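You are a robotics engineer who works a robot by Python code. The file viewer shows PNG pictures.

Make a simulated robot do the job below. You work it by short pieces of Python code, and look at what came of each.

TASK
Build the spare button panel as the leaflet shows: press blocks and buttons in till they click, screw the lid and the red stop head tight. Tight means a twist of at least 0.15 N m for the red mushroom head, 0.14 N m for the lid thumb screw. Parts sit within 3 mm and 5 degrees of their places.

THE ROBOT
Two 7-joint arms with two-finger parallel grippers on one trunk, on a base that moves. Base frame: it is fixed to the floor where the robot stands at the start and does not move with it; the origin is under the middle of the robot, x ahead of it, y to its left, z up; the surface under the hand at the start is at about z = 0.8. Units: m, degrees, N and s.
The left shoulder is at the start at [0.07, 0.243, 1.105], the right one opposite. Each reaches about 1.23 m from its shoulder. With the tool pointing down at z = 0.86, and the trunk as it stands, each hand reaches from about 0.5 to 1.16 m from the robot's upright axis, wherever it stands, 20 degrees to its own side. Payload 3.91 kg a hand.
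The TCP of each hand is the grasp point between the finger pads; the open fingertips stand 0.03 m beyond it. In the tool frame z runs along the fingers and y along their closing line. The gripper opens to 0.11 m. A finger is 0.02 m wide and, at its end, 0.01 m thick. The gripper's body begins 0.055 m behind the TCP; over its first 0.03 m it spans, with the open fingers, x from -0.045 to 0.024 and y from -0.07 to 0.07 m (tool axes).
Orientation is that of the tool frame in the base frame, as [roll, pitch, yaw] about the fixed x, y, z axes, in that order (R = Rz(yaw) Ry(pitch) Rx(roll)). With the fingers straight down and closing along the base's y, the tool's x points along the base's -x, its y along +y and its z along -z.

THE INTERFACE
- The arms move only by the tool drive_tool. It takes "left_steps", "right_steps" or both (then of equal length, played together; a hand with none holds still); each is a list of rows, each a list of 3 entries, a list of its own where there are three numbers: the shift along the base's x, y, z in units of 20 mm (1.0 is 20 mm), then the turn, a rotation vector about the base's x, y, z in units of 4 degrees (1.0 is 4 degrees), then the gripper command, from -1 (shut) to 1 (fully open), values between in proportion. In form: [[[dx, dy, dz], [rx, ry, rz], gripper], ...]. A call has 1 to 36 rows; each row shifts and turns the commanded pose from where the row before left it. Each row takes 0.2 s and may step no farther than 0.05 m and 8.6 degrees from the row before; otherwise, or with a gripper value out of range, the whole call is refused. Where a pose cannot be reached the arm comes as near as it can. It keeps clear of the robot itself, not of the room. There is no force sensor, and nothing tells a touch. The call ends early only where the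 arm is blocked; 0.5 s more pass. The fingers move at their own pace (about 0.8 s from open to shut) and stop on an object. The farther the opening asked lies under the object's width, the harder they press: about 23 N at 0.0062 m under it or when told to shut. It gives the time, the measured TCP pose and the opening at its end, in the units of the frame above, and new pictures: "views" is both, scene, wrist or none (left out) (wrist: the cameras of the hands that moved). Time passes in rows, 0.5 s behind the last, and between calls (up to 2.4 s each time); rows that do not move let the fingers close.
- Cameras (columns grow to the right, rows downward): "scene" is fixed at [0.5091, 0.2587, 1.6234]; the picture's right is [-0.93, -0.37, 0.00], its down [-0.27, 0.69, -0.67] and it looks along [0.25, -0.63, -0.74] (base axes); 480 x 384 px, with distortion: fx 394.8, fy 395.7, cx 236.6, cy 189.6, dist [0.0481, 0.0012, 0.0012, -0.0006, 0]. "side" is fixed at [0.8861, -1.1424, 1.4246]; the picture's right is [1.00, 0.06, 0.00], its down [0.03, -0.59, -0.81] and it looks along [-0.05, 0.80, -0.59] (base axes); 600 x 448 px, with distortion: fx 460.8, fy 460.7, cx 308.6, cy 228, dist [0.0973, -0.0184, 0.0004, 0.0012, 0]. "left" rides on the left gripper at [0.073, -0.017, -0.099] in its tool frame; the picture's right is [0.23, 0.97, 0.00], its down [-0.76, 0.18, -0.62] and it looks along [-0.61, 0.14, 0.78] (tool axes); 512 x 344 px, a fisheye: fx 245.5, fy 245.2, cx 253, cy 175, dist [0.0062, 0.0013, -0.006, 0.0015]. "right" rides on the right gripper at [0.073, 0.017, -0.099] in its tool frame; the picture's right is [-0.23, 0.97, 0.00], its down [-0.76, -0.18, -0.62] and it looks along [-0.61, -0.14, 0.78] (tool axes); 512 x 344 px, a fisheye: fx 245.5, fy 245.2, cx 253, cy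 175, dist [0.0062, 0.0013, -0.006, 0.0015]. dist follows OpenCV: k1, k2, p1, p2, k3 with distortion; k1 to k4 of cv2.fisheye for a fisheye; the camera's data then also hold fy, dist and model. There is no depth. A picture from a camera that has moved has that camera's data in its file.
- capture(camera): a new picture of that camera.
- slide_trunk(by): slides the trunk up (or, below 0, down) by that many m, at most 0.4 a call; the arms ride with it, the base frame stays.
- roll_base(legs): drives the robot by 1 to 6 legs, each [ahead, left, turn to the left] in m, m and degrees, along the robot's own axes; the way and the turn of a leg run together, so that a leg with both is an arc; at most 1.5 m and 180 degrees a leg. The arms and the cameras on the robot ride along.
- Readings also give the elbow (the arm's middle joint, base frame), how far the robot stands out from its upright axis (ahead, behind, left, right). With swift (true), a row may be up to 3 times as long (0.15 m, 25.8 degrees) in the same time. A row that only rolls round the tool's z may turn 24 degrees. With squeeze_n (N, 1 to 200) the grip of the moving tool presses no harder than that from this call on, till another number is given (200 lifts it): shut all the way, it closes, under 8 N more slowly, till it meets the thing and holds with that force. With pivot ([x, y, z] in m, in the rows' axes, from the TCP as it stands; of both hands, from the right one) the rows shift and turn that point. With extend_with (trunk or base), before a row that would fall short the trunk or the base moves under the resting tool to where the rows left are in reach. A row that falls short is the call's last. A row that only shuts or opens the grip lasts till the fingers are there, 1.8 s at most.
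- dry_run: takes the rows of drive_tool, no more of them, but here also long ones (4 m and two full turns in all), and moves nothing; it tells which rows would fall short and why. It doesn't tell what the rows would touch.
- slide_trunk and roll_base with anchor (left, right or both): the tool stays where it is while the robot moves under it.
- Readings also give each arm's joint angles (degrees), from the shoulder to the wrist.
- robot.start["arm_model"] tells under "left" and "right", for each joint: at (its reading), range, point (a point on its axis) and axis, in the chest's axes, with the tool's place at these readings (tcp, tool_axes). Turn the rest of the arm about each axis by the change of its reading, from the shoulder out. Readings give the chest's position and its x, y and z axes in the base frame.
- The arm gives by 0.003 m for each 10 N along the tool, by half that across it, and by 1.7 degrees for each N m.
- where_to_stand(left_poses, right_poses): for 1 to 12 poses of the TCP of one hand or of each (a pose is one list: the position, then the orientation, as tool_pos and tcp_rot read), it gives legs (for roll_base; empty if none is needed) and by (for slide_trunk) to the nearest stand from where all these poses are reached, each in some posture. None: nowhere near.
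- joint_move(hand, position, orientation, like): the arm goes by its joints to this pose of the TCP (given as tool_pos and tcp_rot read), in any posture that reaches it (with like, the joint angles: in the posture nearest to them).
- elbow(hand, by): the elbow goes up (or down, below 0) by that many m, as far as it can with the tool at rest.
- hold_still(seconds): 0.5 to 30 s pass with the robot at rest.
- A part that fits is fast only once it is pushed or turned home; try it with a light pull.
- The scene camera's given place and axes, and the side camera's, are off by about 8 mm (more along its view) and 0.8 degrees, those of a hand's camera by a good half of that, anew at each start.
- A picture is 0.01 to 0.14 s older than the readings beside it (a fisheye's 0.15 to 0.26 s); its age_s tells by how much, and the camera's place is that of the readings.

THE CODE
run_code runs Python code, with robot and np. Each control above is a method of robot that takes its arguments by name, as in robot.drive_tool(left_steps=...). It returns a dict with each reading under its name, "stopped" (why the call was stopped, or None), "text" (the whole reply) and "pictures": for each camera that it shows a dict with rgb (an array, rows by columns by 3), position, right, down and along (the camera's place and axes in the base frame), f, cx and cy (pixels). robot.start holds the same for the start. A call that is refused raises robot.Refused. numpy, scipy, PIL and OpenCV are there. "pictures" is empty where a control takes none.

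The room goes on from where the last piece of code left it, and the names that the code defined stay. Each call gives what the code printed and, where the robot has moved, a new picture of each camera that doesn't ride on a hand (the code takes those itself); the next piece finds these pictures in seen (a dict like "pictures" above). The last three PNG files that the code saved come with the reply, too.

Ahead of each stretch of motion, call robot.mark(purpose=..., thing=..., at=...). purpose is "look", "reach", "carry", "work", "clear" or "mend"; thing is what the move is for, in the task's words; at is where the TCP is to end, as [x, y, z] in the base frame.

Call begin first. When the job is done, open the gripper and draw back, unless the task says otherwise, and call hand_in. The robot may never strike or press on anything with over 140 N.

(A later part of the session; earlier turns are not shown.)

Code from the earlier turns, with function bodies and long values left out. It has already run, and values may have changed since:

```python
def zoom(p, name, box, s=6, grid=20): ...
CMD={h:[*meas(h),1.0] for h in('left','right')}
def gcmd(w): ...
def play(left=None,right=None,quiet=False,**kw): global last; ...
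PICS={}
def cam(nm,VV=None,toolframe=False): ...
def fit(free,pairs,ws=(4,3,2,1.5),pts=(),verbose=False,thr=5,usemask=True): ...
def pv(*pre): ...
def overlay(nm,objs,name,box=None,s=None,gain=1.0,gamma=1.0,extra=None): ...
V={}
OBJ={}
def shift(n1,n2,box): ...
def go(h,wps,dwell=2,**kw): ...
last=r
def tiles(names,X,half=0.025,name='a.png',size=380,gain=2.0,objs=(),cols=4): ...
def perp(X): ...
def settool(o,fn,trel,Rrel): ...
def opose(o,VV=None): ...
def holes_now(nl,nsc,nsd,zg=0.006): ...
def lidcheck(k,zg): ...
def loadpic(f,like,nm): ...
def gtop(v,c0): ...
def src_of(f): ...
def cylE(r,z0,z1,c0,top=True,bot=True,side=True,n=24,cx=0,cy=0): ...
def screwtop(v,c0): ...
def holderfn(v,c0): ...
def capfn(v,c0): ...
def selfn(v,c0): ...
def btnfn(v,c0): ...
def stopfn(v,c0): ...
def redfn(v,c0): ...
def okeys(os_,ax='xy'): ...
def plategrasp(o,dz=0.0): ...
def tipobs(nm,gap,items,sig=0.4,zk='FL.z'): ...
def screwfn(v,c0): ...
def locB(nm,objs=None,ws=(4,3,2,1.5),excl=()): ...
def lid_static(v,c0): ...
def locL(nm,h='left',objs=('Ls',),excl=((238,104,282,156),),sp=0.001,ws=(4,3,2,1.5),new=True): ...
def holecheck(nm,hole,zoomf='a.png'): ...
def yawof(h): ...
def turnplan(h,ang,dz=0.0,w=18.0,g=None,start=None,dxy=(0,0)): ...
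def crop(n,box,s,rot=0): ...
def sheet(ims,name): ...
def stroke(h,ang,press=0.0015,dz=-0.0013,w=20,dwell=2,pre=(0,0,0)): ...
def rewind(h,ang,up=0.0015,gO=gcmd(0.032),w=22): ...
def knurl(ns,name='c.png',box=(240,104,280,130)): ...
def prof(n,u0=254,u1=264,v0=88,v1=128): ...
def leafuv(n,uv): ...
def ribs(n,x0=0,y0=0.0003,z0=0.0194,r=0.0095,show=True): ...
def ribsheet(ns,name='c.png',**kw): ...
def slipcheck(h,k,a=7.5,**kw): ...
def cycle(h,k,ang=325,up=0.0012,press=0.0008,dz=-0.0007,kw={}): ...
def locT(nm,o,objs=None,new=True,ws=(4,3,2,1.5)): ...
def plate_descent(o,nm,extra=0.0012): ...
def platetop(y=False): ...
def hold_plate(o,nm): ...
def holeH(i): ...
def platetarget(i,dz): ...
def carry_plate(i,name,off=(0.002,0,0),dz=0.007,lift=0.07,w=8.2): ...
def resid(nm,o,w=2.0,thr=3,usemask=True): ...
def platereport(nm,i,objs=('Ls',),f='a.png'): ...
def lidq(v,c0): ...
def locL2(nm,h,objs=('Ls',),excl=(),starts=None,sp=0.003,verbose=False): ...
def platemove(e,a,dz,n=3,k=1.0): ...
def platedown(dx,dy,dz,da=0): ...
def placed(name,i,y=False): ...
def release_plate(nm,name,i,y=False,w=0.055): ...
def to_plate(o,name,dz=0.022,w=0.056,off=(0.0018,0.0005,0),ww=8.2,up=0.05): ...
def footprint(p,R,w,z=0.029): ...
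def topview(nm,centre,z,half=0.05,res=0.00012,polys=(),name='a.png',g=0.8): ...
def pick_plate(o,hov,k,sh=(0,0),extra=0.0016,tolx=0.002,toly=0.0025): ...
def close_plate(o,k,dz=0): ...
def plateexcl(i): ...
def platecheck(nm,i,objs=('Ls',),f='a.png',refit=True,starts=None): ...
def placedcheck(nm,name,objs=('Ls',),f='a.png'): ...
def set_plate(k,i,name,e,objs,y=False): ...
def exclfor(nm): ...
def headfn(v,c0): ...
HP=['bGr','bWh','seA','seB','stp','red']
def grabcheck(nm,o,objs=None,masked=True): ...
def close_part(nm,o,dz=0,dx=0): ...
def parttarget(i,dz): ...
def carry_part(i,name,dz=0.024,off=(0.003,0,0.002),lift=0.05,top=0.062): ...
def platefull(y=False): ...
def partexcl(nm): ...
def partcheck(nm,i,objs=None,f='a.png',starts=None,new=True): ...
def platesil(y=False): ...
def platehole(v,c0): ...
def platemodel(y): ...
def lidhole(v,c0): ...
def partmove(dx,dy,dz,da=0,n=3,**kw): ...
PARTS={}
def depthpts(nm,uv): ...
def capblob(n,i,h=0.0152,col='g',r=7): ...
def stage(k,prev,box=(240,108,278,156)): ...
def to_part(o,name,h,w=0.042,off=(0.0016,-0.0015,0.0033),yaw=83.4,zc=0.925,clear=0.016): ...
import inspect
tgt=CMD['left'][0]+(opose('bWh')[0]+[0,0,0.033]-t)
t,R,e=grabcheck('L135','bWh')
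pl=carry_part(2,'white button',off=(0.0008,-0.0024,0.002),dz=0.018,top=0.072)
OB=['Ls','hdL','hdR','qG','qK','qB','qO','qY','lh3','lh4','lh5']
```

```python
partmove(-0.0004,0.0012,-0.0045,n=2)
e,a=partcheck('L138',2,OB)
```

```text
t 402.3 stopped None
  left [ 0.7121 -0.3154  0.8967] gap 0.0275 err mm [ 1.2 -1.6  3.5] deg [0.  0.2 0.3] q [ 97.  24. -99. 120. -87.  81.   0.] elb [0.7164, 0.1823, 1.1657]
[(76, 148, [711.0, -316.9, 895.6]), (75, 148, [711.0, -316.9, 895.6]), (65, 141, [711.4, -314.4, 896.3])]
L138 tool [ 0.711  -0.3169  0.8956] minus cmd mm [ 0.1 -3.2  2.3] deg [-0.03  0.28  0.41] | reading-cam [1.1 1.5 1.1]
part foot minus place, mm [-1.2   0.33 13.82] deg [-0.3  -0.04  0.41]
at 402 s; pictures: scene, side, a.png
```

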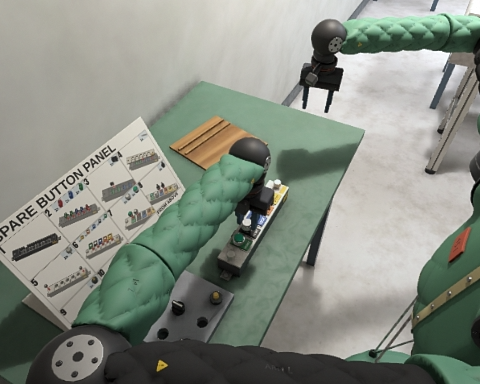

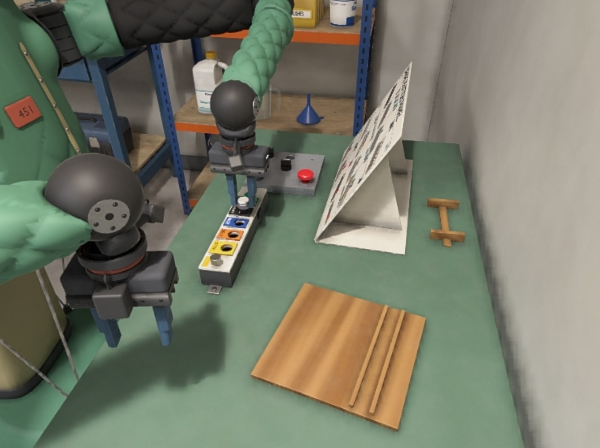

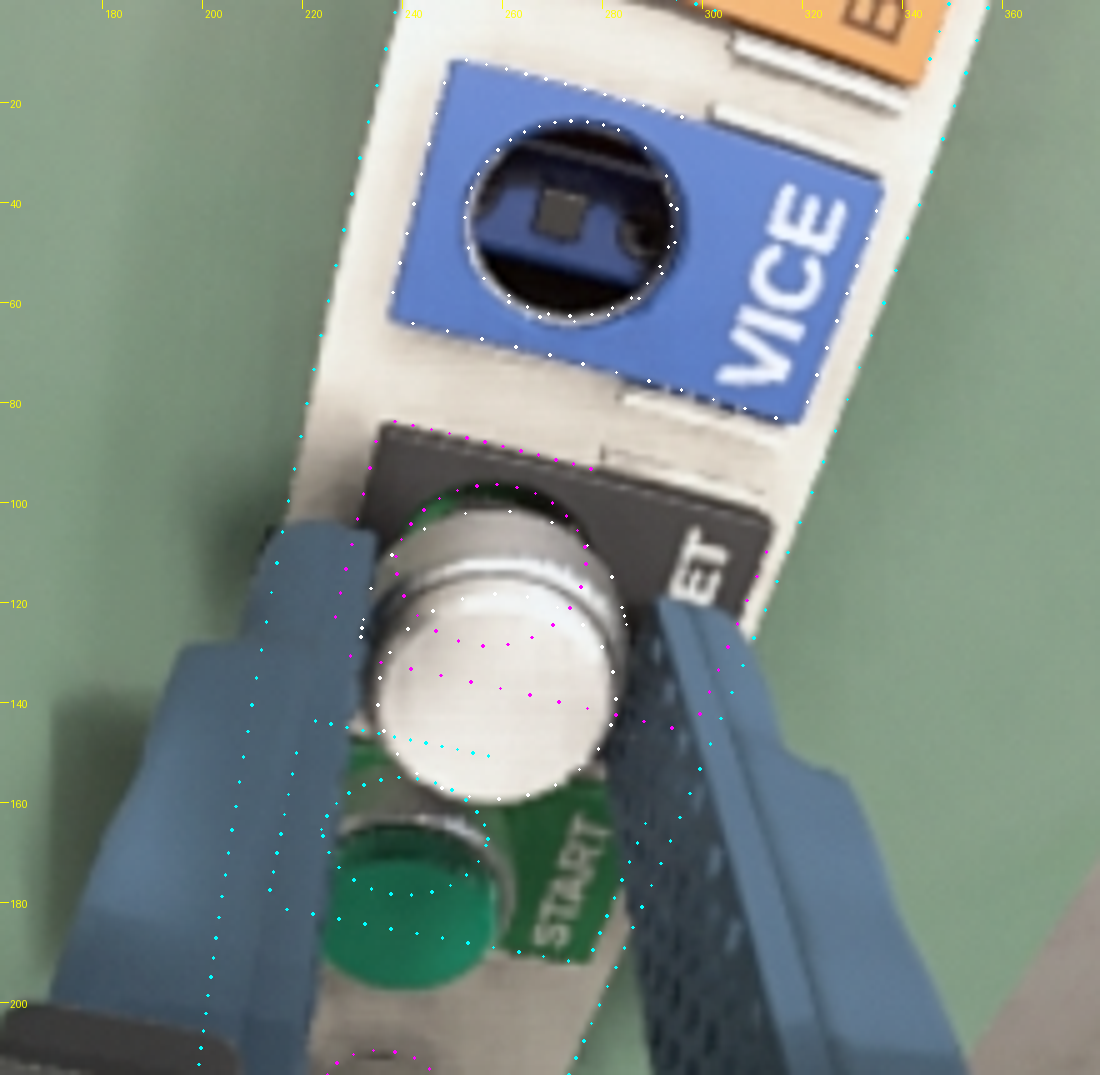

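```python
p,Rc_,g=CMD['left'];RS=opose('Ls')[1]
def dl(x,y,z): 
    d=RS@np.array([x,y,0])*1e-3;d[2]=z*1e-3;return d
pl=[(p+dl(0.15,-0.3,-1.8),Rc_,g),(p+dl(0.2,-0.3,-3.4),Rc_,g),(p+dl(0.8,-0.3,-4.0),Rc_,g),(p+dl(1.2,-0.3,-4.6),Rc_,g),(p+dl(1.2,-0.3,-6.5),Rc_,g),(p+dl(1.2,-0.3,-9),Rc_,g)]
play(left=pl+[pl[-1]]*2)
e,a=partcheck('L139',2,OB); print(shift('L138','L139',(240,108,278,156)))
```

```text
t 404.0 stopped None
  left [ 0.7126 -0.3158  0.8877] gap 0.0275 err mm [ 0.5 -1.6  3.5] deg [-0.2  0.3  0.2] q [  97.   24. -100.  120.  -88.   81.    0.] elb [0.7163, 0.1841, 1.1598]
[(66, 135, [711.9, -317.7, 887.1]), (65, 136, [711.9, -317.6, 886.8]), (57, 134, [712.5, -314.1, 887.7])]
L139 tool [ 0.7119 -0.3177  0.8871] minus cmd mm [-0.1 -3.5  2.8] deg [-0.16  0.3   0.36] | reading-cam [0.7 1.9 0.6]
part foot minus place, mm [-0.2  -0.37  5.33] deg [-0.43 -0.03  0.36]
(0.9691, array([-0.2986, -0.2195], dtype=float32))
at 404 s; pictures: scene, side, a.png
```

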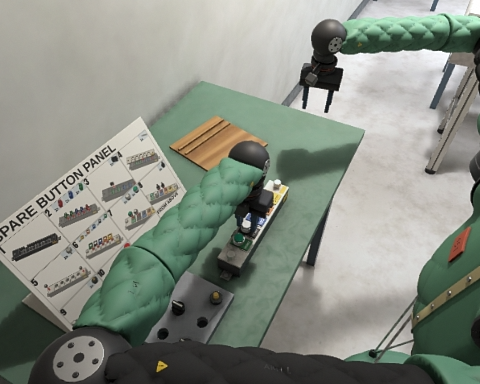

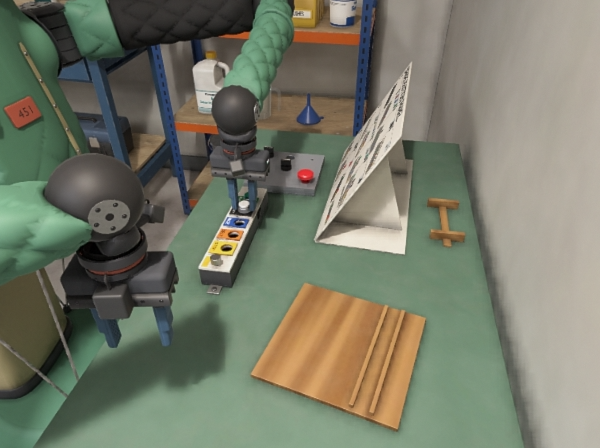

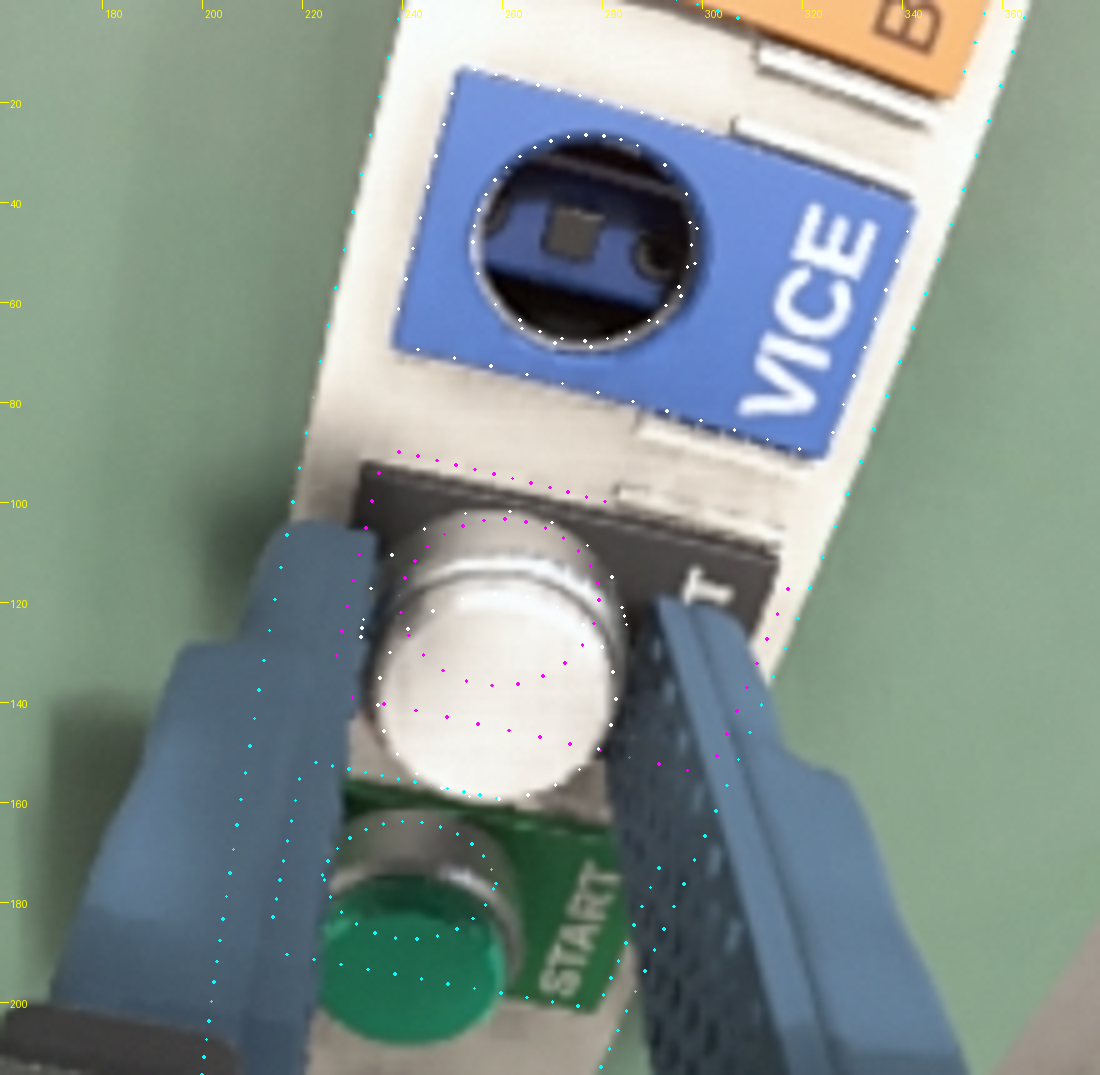

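```python
print(CMD['left'][0])
p,Rc_,g=CMD['left']
robot.mark(purpose='work',thing='white button',at=[float(x) for x in p+[0,0,-0.005]])
go('left',[(p+dl(0.1,0.2,-5.0),None,None)],n=3)
x=stage('L140','L139')
```

```text
[ 0.7121 -0.3142  0.8842]
t 405.1 stopped None
  left [ 0.7119 -0.3166  0.8829] gap 0.0275 err mm [-0.3 -2.6  3.7] deg [-0.3  0.2  0.2] q [  96.   24. -100.  120.  -89.   80.    0.] elb [0.7221, 0.1826, 1.157]
rel L139 L140 mm [ 0.29 -0.03 -2.97] deg [ 0.13  0.44 -0.01] n 125 med 0.217
  part in hand px (0.996, array([0.0352, 0.0347], dtype=float32)) cmd z 0.8792 z now 0.8841
at 405 s; pictures: scene, side
```

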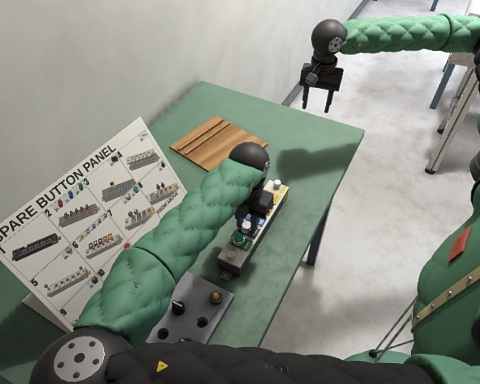

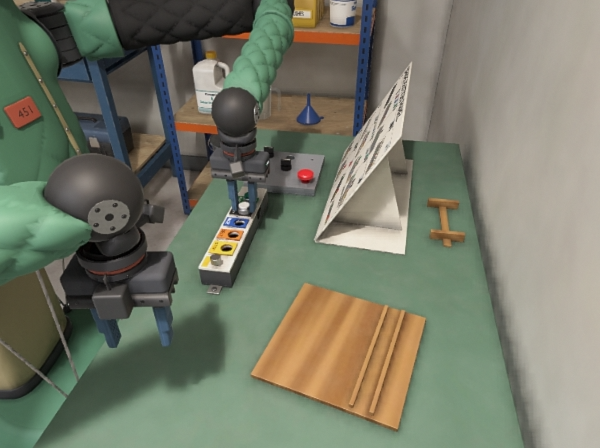

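```python
OB=['Ls','hdL','hdR','qG','qB','qO','qY','lh3','lh4','lh5']
e,a=partcheck('L140',2,OB,new=False)
```

```text
[(59, 128, [711.9, -317.5, 883.2]), (59, 127, [711.9, -317.5, 883.3]), (51, 120, [712.4, -314.8, 884.1])]
L140 tool [ 0.7119 -0.3175  0.8832] minus cmd mm [-0.3 -3.5  4. ] deg [-0.33  0.26  0.39] | reading-cam [ 0.   0.9 -0.3]
part foot minus place, mm [-0.25 -0.35  1.5 ] deg [-0.6  -0.09  0.39]
at 405 s; pictures: a.png
```

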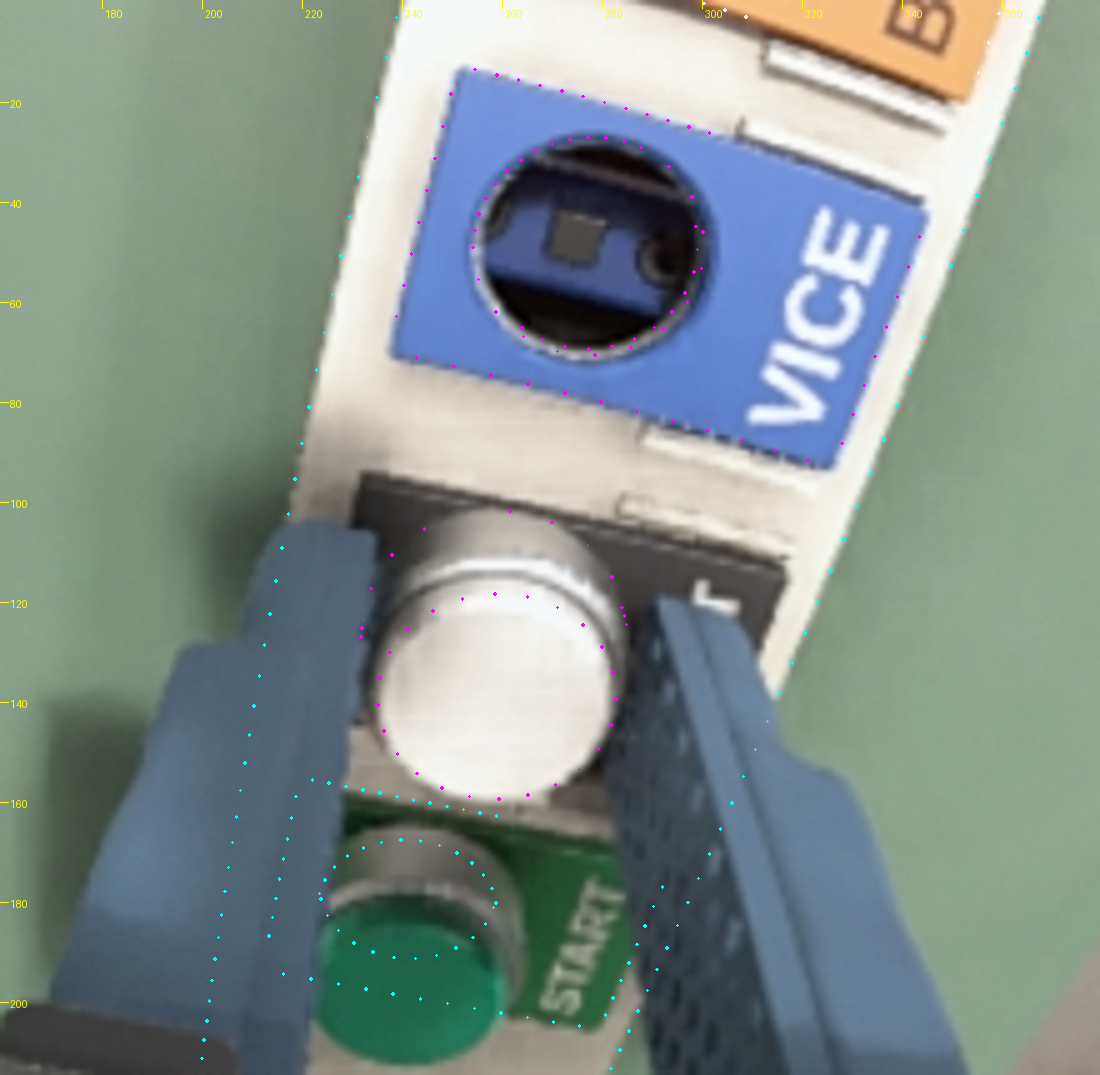

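```python
p,Rc_,g=CMD['left']
robot.mark(purpose='work',thing='white button',at=[float(p[0]),float(p[1]),0.8815])
go('left',[(np.r_[p[:2],0.8722],None,None)],n=4)
x=stage('L141','L140')
e,a=partcheck('L141',2,OB,new=False)
```

```text
t 406.4 stopped None
  left [ 0.7126 -0.3168  0.8824] gap 0.0278 err mm [ 0.4 -2.8 10.2] deg [-0.2  0.2  0.2] q [  96.   24. -100.  120.  -89.   80.    0.] elb [0.7187, 0.1834, 1.1525]
rel L140 L141 mm [ 0.17  0.13 -1.41] deg [0.23 0.23 0.02] n 114 med 0.141
  part in hand px (0.9047, array([-0.2148,  0.1371], dtype=float32)) cmd z 0.8722 z now 0.8818
[(58, 126, [711.9, -317.5, 881.6]), (50, 121, [712.6, -314.5, 882.7]), (49, 115, [712.5, -314.8, 882.1])]
L141 tool [ 0.7119 -0.3175  0.8816] minus cmd mm [-0.3 -3.5  9.4] deg [-0.18  0.29  0.41] | reading-cam [0.7 0.7 0.8]
part foot minus place, mm [-0.2  -0.19 -0.19] deg [-0.45 -0.05  0.41]
at 406 s; pictures: scene, side, a.png
```

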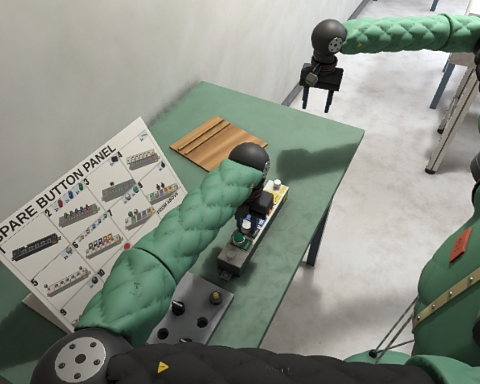

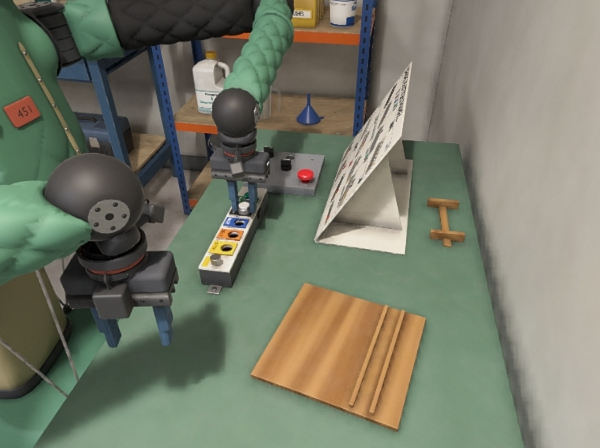

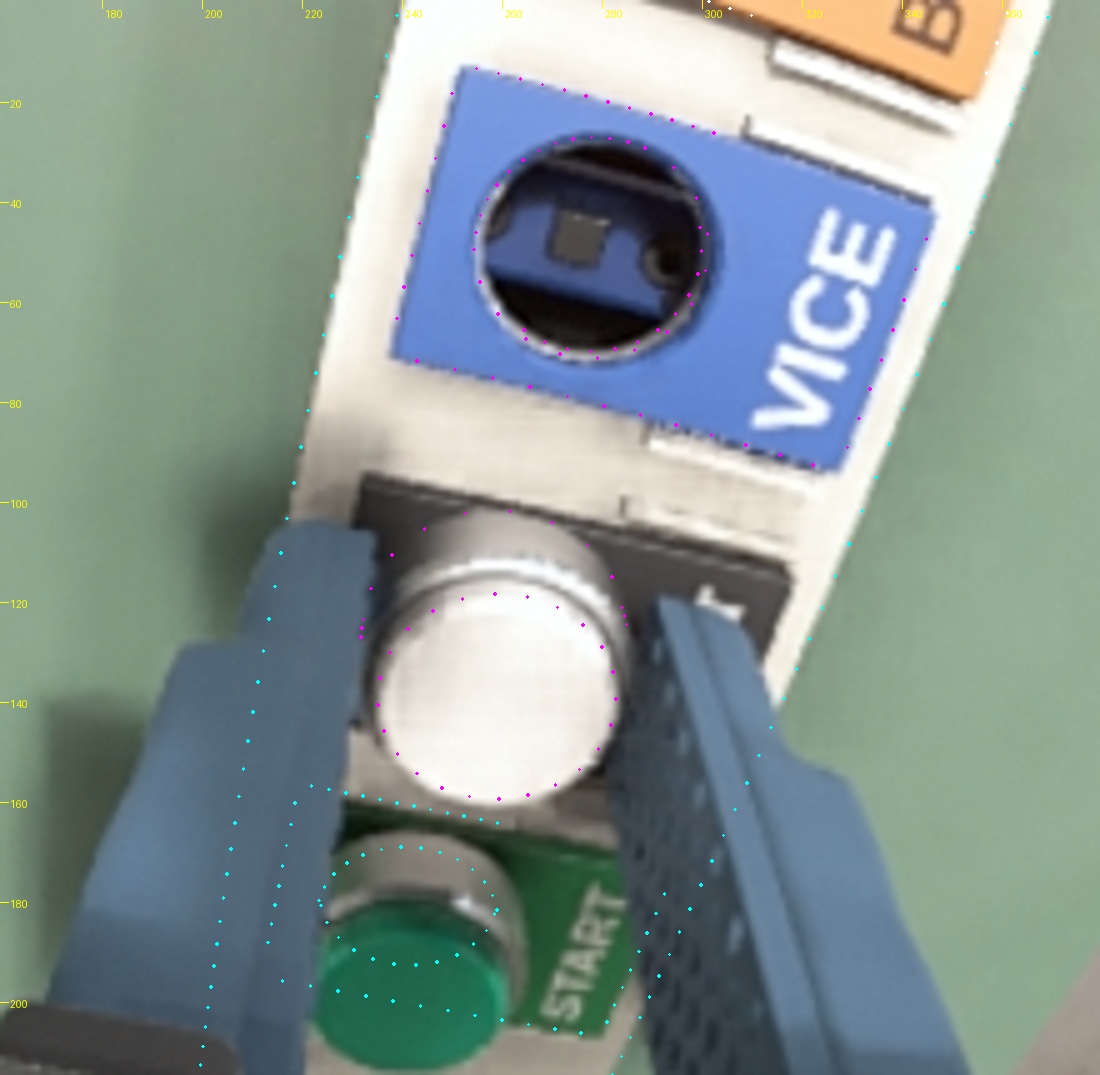

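```python
p,Rc_,g=CMD['left']
go('left',[(np.r_[p[:2],0.8810],None,None)],n=6)
x=stage('L142','L141')
e,a=partcheck('L142',2,OB,new=False)
```

```text
t 408.1 stopped None
  left [ 0.7126 -0.3168  0.8824] gap 0.0278 err mm [ 0.4 -2.8  1.4] deg [-0.2  0.2  0.2] q [  96.   24. -100.  120.  -89.   80.    0.] elb [0.7201, 0.1882, 1.1555]
rel L141 L142 mm [-0.01  0.01  0.01] deg [ 0.02  0.04 -0.01] n 165 med 0.037
  part in hand px (0.9988, array([-0.0967, -0.0268], dtype=float32)) cmd z 0.8810 z now 0.8816
[(57, 125, [711.9, -317.5, 881.6]), (56, 126, [712.0, -317.4, 882.0]), (51, 114, [712.6, -314.1, 882.8])]
L142 tool [ 0.7119 -0.3175  0.8816] minus cmd mm [-0.3 -3.5  0.6] deg [-0.18  0.29  0.42] | reading-cam [0.7 0.7 0.8]
part foot minus place, mm [-0.2  -0.2  -0.16] deg [-0.45 -0.04  0.42]
at 408 s; pictures: scene, side, a.png
```

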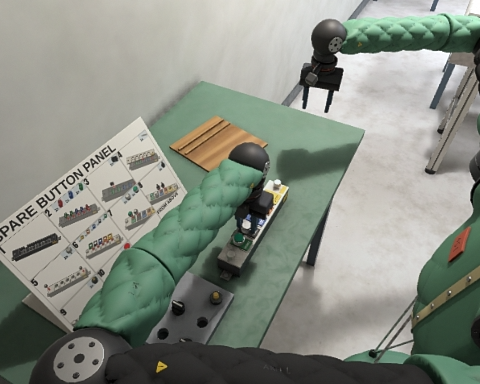

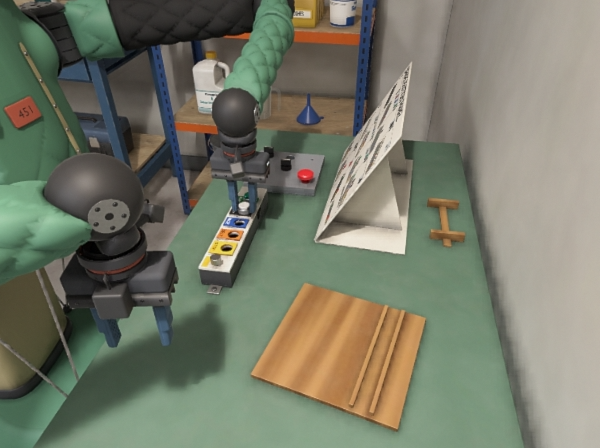

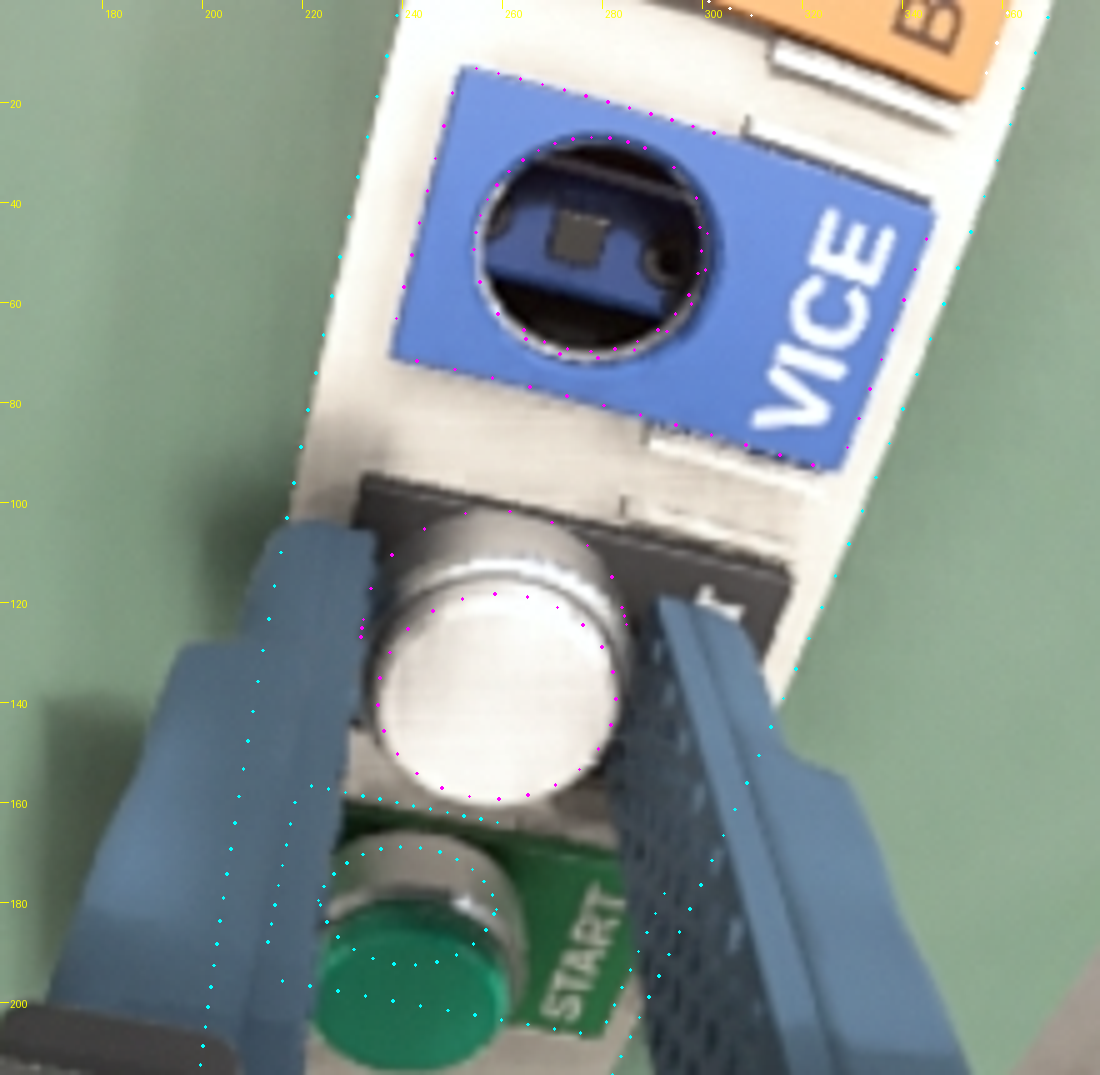

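```python
p,Rc_,g=CMD['left']
robot.mark(purpose='clear',thing='white button',at=[float(x) for x in p])
play(left=[(p,Rc_,gcmd(0.042))])
x=stage('L143','L142')
print(capblob('sd142',2,col='w'),capblob('sd143',2,col='w'),capblob('sd140',2,col='w'))
e,a=partcheck('L143',2,OB,new=False)
```

```text
t 408.7 stopped None
  left [ 0.7118 -0.3148  0.8841] gap 0.0427 err mm [-0.4 -0.8  3.1] deg [-0.1 -0.1  0.3] q [  96.   24. -100.  120.  -89.   81.    0.] elb [0.7187, 0.1834, 1.155]
rel L142 L143 mm [-0.26  0.95  0.57] deg [-0.03 -0.53  0.12] n 103 med 0.157
  part in hand px (0.9514, array([-0.4933, -2.7165], dtype=float32)) cmd z 0.8810 z now 0.8822
[243.3025 205.293 ] [243.105  205.1339] [243.3308 205.2051]
[(72, 153, [711.8, -316.5, 883.2]), (72, 156, [711.7, -316.5, 882.5]), (63, 143, [712.2, -313.6, 883.4])]
L143 tool [ 0.7118 -0.3165  0.8832] minus cmd mm [-0.4 -2.5  2.2] deg [-0.   -0.15  0.45] | reading-cam [-0.   1.7  0.9]
part foot minus place, mm [-0.18  0.89  1.49] deg [-0.23 -0.46  0.45]
at 409 s; pictures: scene, side, a.png
```

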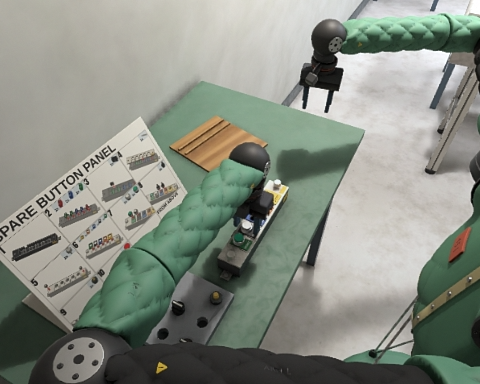

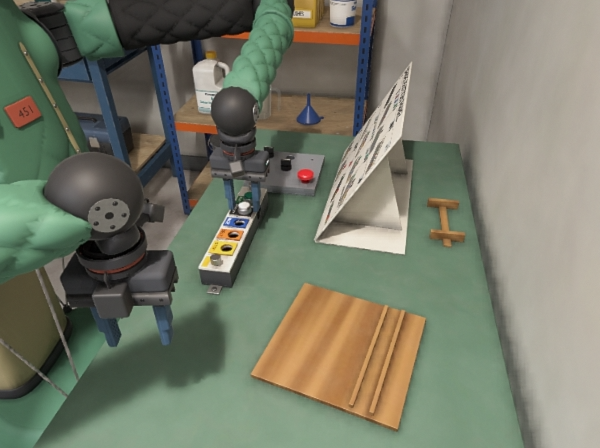

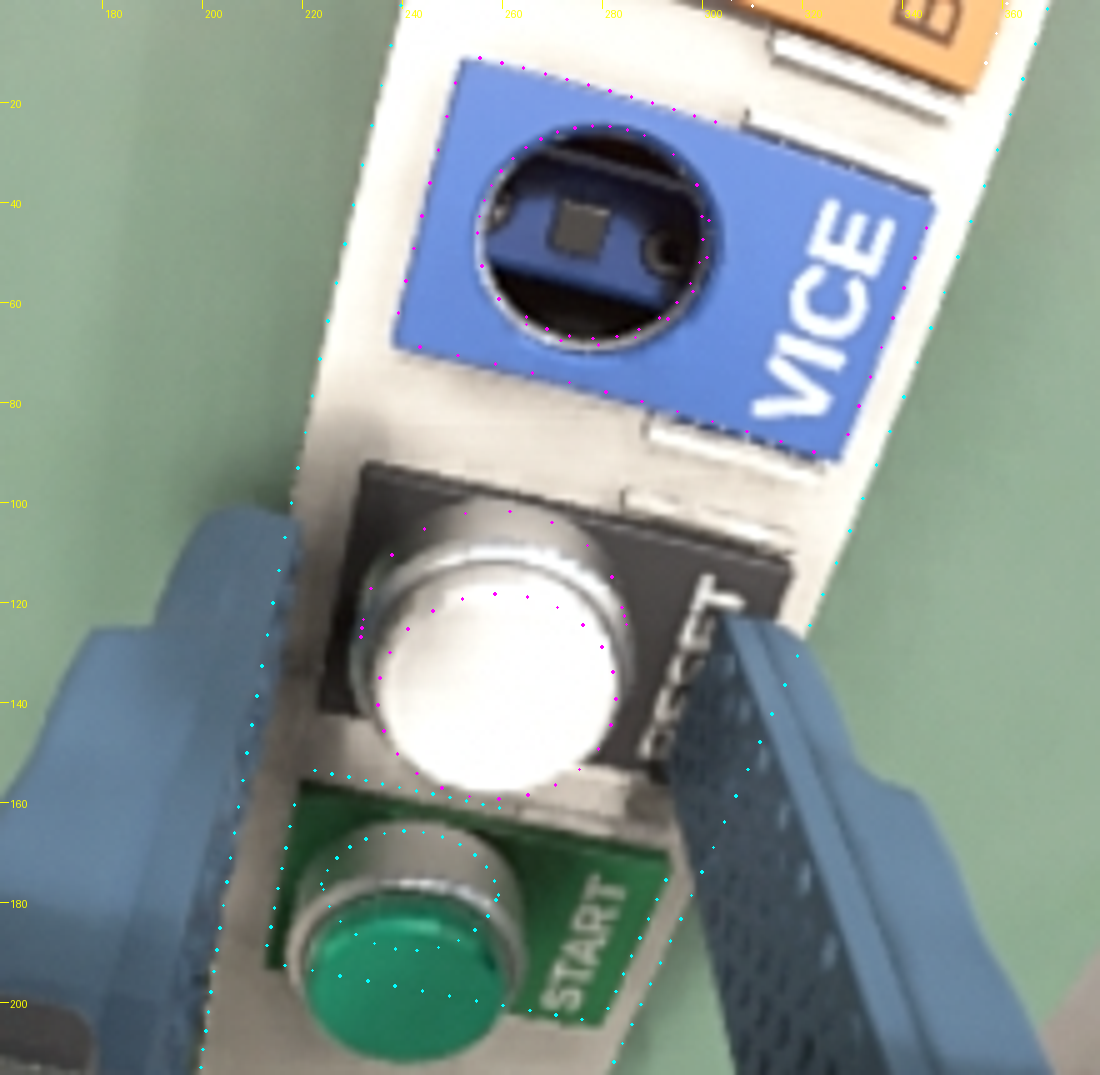

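```python
PARTS[2]=0.0152; HP.remove('bWh')
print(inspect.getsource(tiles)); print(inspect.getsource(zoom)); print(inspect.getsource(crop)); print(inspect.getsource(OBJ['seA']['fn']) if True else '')
print(list(PICS.keys()))
```

```text
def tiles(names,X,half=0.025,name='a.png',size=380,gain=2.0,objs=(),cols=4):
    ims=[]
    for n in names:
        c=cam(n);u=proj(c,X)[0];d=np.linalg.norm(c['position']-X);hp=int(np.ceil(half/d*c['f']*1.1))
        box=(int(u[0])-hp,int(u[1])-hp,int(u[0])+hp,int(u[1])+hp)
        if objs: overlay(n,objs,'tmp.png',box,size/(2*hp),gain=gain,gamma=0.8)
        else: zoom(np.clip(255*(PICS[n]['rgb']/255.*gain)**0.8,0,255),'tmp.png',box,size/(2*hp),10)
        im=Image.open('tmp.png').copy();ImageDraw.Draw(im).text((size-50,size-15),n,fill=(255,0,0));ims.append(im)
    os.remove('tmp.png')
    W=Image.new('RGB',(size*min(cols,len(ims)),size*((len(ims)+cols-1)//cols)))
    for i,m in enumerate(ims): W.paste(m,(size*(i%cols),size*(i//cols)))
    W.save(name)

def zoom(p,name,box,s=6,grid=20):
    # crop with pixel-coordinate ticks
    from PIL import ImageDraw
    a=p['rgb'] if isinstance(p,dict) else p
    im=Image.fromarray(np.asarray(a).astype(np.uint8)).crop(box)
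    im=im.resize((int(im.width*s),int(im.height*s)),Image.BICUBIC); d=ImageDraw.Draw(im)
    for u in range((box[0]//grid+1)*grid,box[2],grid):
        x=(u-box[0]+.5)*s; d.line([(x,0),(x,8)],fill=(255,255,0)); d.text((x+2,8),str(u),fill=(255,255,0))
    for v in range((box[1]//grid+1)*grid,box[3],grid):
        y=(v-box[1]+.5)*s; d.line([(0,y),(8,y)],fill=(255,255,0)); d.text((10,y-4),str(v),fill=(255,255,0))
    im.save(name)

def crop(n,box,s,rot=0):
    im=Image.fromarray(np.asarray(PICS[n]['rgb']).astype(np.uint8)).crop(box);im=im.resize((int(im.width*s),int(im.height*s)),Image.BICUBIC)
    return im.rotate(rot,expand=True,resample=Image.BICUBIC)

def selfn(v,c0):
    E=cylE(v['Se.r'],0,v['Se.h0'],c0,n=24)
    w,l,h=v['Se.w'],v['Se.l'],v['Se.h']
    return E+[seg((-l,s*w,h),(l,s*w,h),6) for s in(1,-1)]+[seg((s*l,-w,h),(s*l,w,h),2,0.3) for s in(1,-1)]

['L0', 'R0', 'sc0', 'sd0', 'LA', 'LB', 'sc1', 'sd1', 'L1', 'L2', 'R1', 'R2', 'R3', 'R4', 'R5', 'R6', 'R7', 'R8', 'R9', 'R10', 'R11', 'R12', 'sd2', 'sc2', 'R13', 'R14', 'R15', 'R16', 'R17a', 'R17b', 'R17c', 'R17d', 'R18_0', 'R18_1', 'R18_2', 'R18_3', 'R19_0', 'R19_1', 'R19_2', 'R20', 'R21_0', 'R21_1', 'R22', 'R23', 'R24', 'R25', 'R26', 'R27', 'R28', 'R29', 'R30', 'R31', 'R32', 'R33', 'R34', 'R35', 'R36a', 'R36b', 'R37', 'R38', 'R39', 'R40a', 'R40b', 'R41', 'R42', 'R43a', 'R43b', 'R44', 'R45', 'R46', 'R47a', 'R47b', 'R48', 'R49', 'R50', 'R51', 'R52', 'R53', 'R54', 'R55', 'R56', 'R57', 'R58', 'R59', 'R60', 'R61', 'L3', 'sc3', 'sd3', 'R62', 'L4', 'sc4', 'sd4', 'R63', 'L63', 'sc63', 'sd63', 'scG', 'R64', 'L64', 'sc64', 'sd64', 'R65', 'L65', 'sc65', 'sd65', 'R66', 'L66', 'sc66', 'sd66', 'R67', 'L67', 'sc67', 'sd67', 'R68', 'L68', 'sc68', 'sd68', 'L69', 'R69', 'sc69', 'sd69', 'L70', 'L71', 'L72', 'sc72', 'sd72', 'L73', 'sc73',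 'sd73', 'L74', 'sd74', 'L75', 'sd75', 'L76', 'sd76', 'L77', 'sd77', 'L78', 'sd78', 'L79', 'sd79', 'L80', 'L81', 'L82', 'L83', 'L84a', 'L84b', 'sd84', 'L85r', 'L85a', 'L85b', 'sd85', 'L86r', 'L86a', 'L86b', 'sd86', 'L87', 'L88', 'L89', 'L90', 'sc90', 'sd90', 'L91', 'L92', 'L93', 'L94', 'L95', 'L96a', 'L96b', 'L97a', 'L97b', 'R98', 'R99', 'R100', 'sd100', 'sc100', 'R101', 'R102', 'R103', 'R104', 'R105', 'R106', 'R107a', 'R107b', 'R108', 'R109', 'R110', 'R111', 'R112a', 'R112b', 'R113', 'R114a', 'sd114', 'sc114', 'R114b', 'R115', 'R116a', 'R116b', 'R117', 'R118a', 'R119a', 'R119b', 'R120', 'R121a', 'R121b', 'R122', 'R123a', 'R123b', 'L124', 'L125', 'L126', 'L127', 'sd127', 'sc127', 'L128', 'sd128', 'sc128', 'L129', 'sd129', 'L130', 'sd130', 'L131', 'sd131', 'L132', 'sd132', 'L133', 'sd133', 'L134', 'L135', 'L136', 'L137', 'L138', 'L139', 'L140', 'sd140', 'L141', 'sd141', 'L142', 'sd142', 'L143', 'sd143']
at 409 s; pictures: none, as the robot has not moved
```

```python
tiles(['L134','L124','L3','L4','L2','L1','LA','LB'],opose('seB')[0]+[0,0,0.012],half=0.03,name='a.png',size=300,gain=1.6)
tiles(['L134','L124','L3','L4','L2','L1','LA','LB'],opose('seA')[0]+[0,0,0.012],half=0.03,name='b.png',size=300,gain=1.6)
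pv('Se');pv('seA');pv('seB')
for n in ['LA','LB','L1','L2','L3','L4','sc0']:
    print(n,np.round(cam(n)['position'],3))
```

```text
Se r=14.22(0.04) h0=9.63(0.14) w=1.74(0.05) l=11.64(0.10) h=25.57(0.14)
seA x=727.02(0.10) y=-7.90(0.09) c=-6.38(0.70) z=0.00(0.00)
seB x=780.26(0.08) y=-74.61(0.07) c=-6.29(0.60) z=0.00(0.00)
LA [ 0.807 -0.018  1.035]
LB [ 0.772 -0.256  1.046]
L1 [0.686 0.01  1.099]
L2 [0.685 0.008 1.099]
L3 [0.684 0.008 1.098]
L4 [0.684 0.008 1.098]
sc0 [0.517 0.259 1.634]
at 409 s; pictures: a.png, b.png
```

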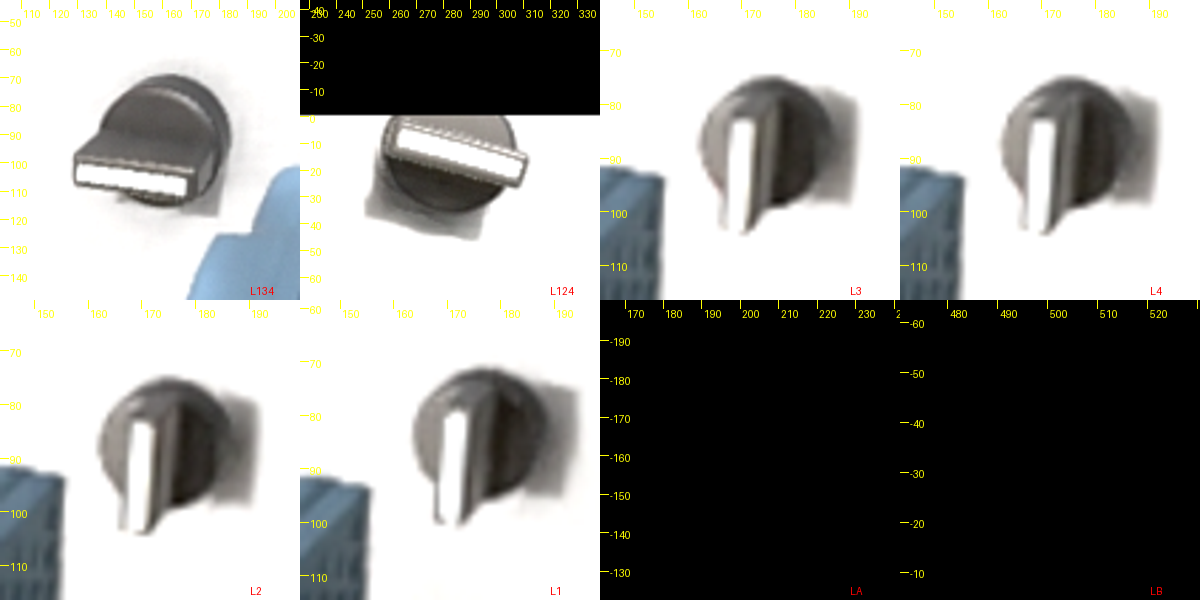

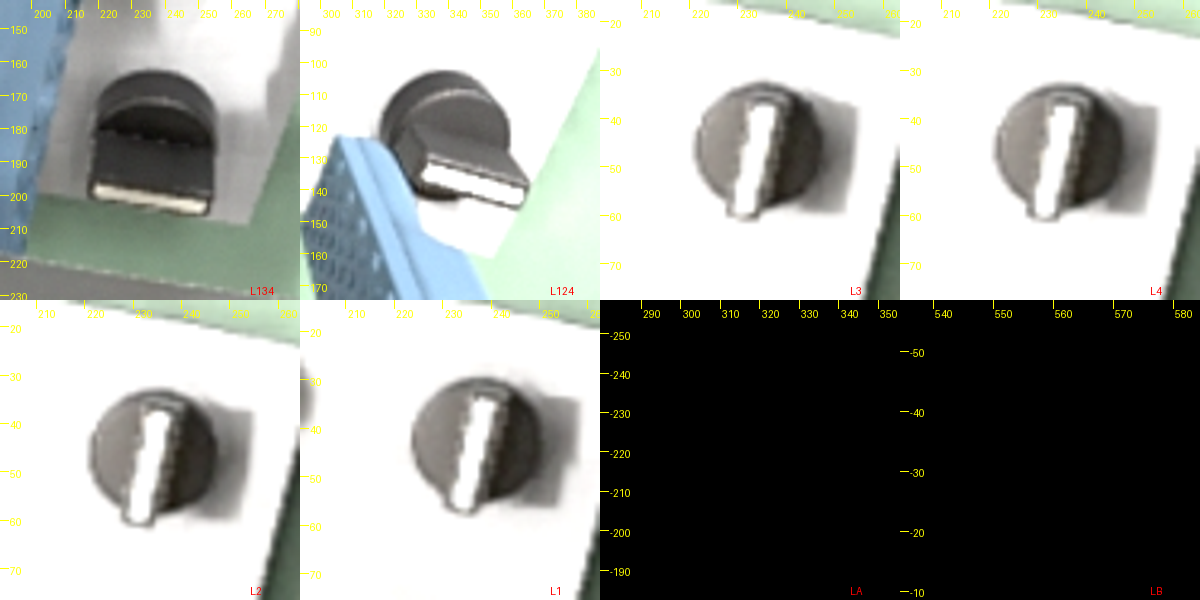

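```python
pl=to_part('seB','black selector',0.0,clear=0.0085,off=(0.0008,-0.0022,0.0028))
print(np.round([x[0] for x in pl],4))
```

```text
16
min hand-leaflet 0.081 hand-wall 0.413 forearm axis-leaflet 0.246 lowest 0.827 elbow z 1.135 ikerr 0.0000 [  96.   50. -103.  122.  -91.   81.  -24.]
[[ 0.7122 -0.314   0.8918]
 [ 0.7136 -0.3089  0.9075]
 [ 0.7196 -0.2876  0.9236]
 [ 0.7289 -0.2539  0.9241]
 [ 0.7385 -0.2196  0.9235]
 [ 0.748  -0.1853  0.9228]
 [ 0.7576 -0.1511  0.9221]
 [ 0.7671 -0.1168  0.9215]
 [ 0.7742 -0.0912  0.911 ]
 [ 0.7764 -0.0834  0.8937]
 [ 0.7774 -0.0798  0.8819]
 [ 0.7783 -0.0767  0.8716]
 [ 0.7789 -0.0743  0.8637]
 [ 0.7795 -0.0724  0.8574]
 [ 0.7795 -0.0724  0.8574]
 [ 0.7795 -0.0724  0.8574]]
at 409 s; pictures: none, as the robot has not moved
```

```python
play(left=pl)
t,R,e=grabcheck('L144','seB')
```

```text
t 412.0 stopped None
  left [ 0.7778 -0.0741  0.8595] gap 0.0427 err mm [-1.7 -1.7  2.1] deg [0.  0.  0.2] q [  96.   49. -103.  122.  -92.   81.  -23.] elb [0.5887, 0.3883, 1.1365]
L144 tool [ 0.7796 -0.0759  0.8599] minus cmd mm [ 0.1 -3.5  2.5] deg [0.07 0.02 0.2 ] | reading-cam [-1.8  1.8 -0.4]
seB x=780.26(0.05) y=-74.57(0.05) c=-6.29(0.60) z=0.00(0.00)
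seB foot in tool [-1.39 -0.54 37.69]
at 412 s; pictures: scene, side, a.png
```

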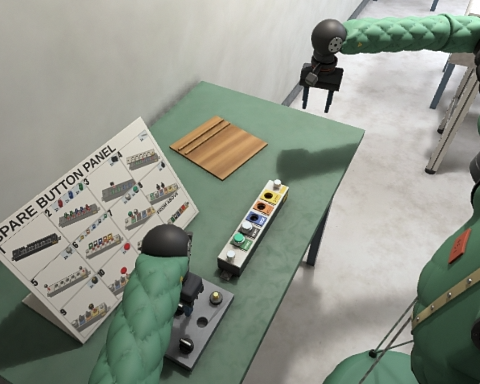

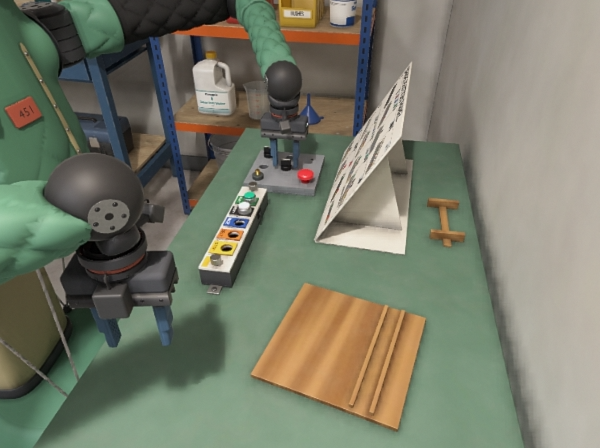

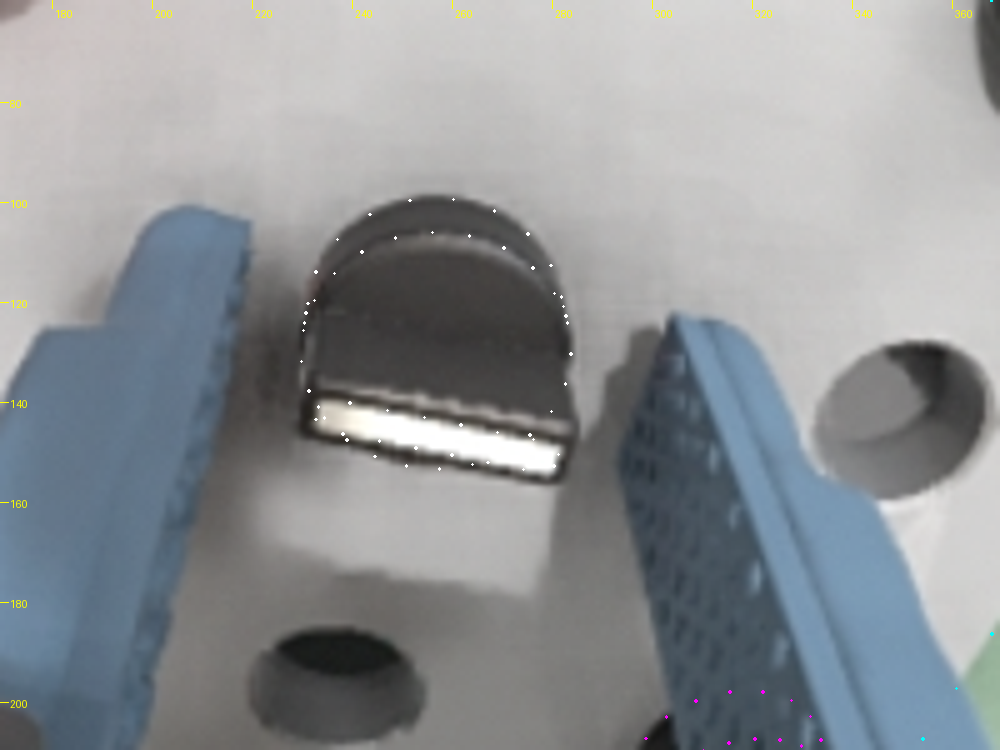

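```python
def finish_grab(nm,o,t,zf=0.033,name='part'):
    p,Rc_,g=CMD['left'];d=opose(o)[0]+[0,0,zf]-t;print(np.round(d*1e3,2))
    play(left=[(p+d*0.7,Rc_,g),(p+d,Rc_,g),(p+d,Rc_,g)]+[(p+d,Rc_,-1)]*4)
    t,R=locB(nm,['B']+[x for x in HP if x not in('red',o)]);fit([o+'.x',o+'.y']+([o+'.c'] if o[:2]=='se' else []),[(nm,o)],ws=(2,1.5),thr=3,usemask=False);pv(o)
    tp,Rp=opose(o);settool('Ah',OBJ[o]['fn'],(tp-t)@R,R.T@Rp);pv('Ah');overlay(nm,['Ah'],'b.png',(210,80,310,180),7,gamma=0.8)
finish_grab('L145','seB',t)
```

```text
[ 0.68  1.36 -4.69]
t 413.8 stopped None
  left [ 0.7786 -0.072   0.8552] gap 0.0277 err mm [-1.5 -1.   2.5] deg [0.1 0.1 0.2] q [  96.   49. -103.  122.  -92.   80.  -24.] elb [0.5915, 0.3868, 1.1348]
L145 tool [ 0.7807 -0.0738  0.8551] minus cmd mm [ 0.6 -2.8  2.4] deg [0.17 0.11 0.27] | reading-cam [-2.1  1.8  0.1]
seB x=780.32(0.06) y=-74.27(0.05) c=-7.22(0.65) z=0.00(0.00)
Ah x=0.56(0.00) y=0.25(0.00) c=0.00(0.00) z=32.89(0.00) a=0.00(0.00) b=0.00(0.00)
at 414 s; pictures: scene, side, b.png
```

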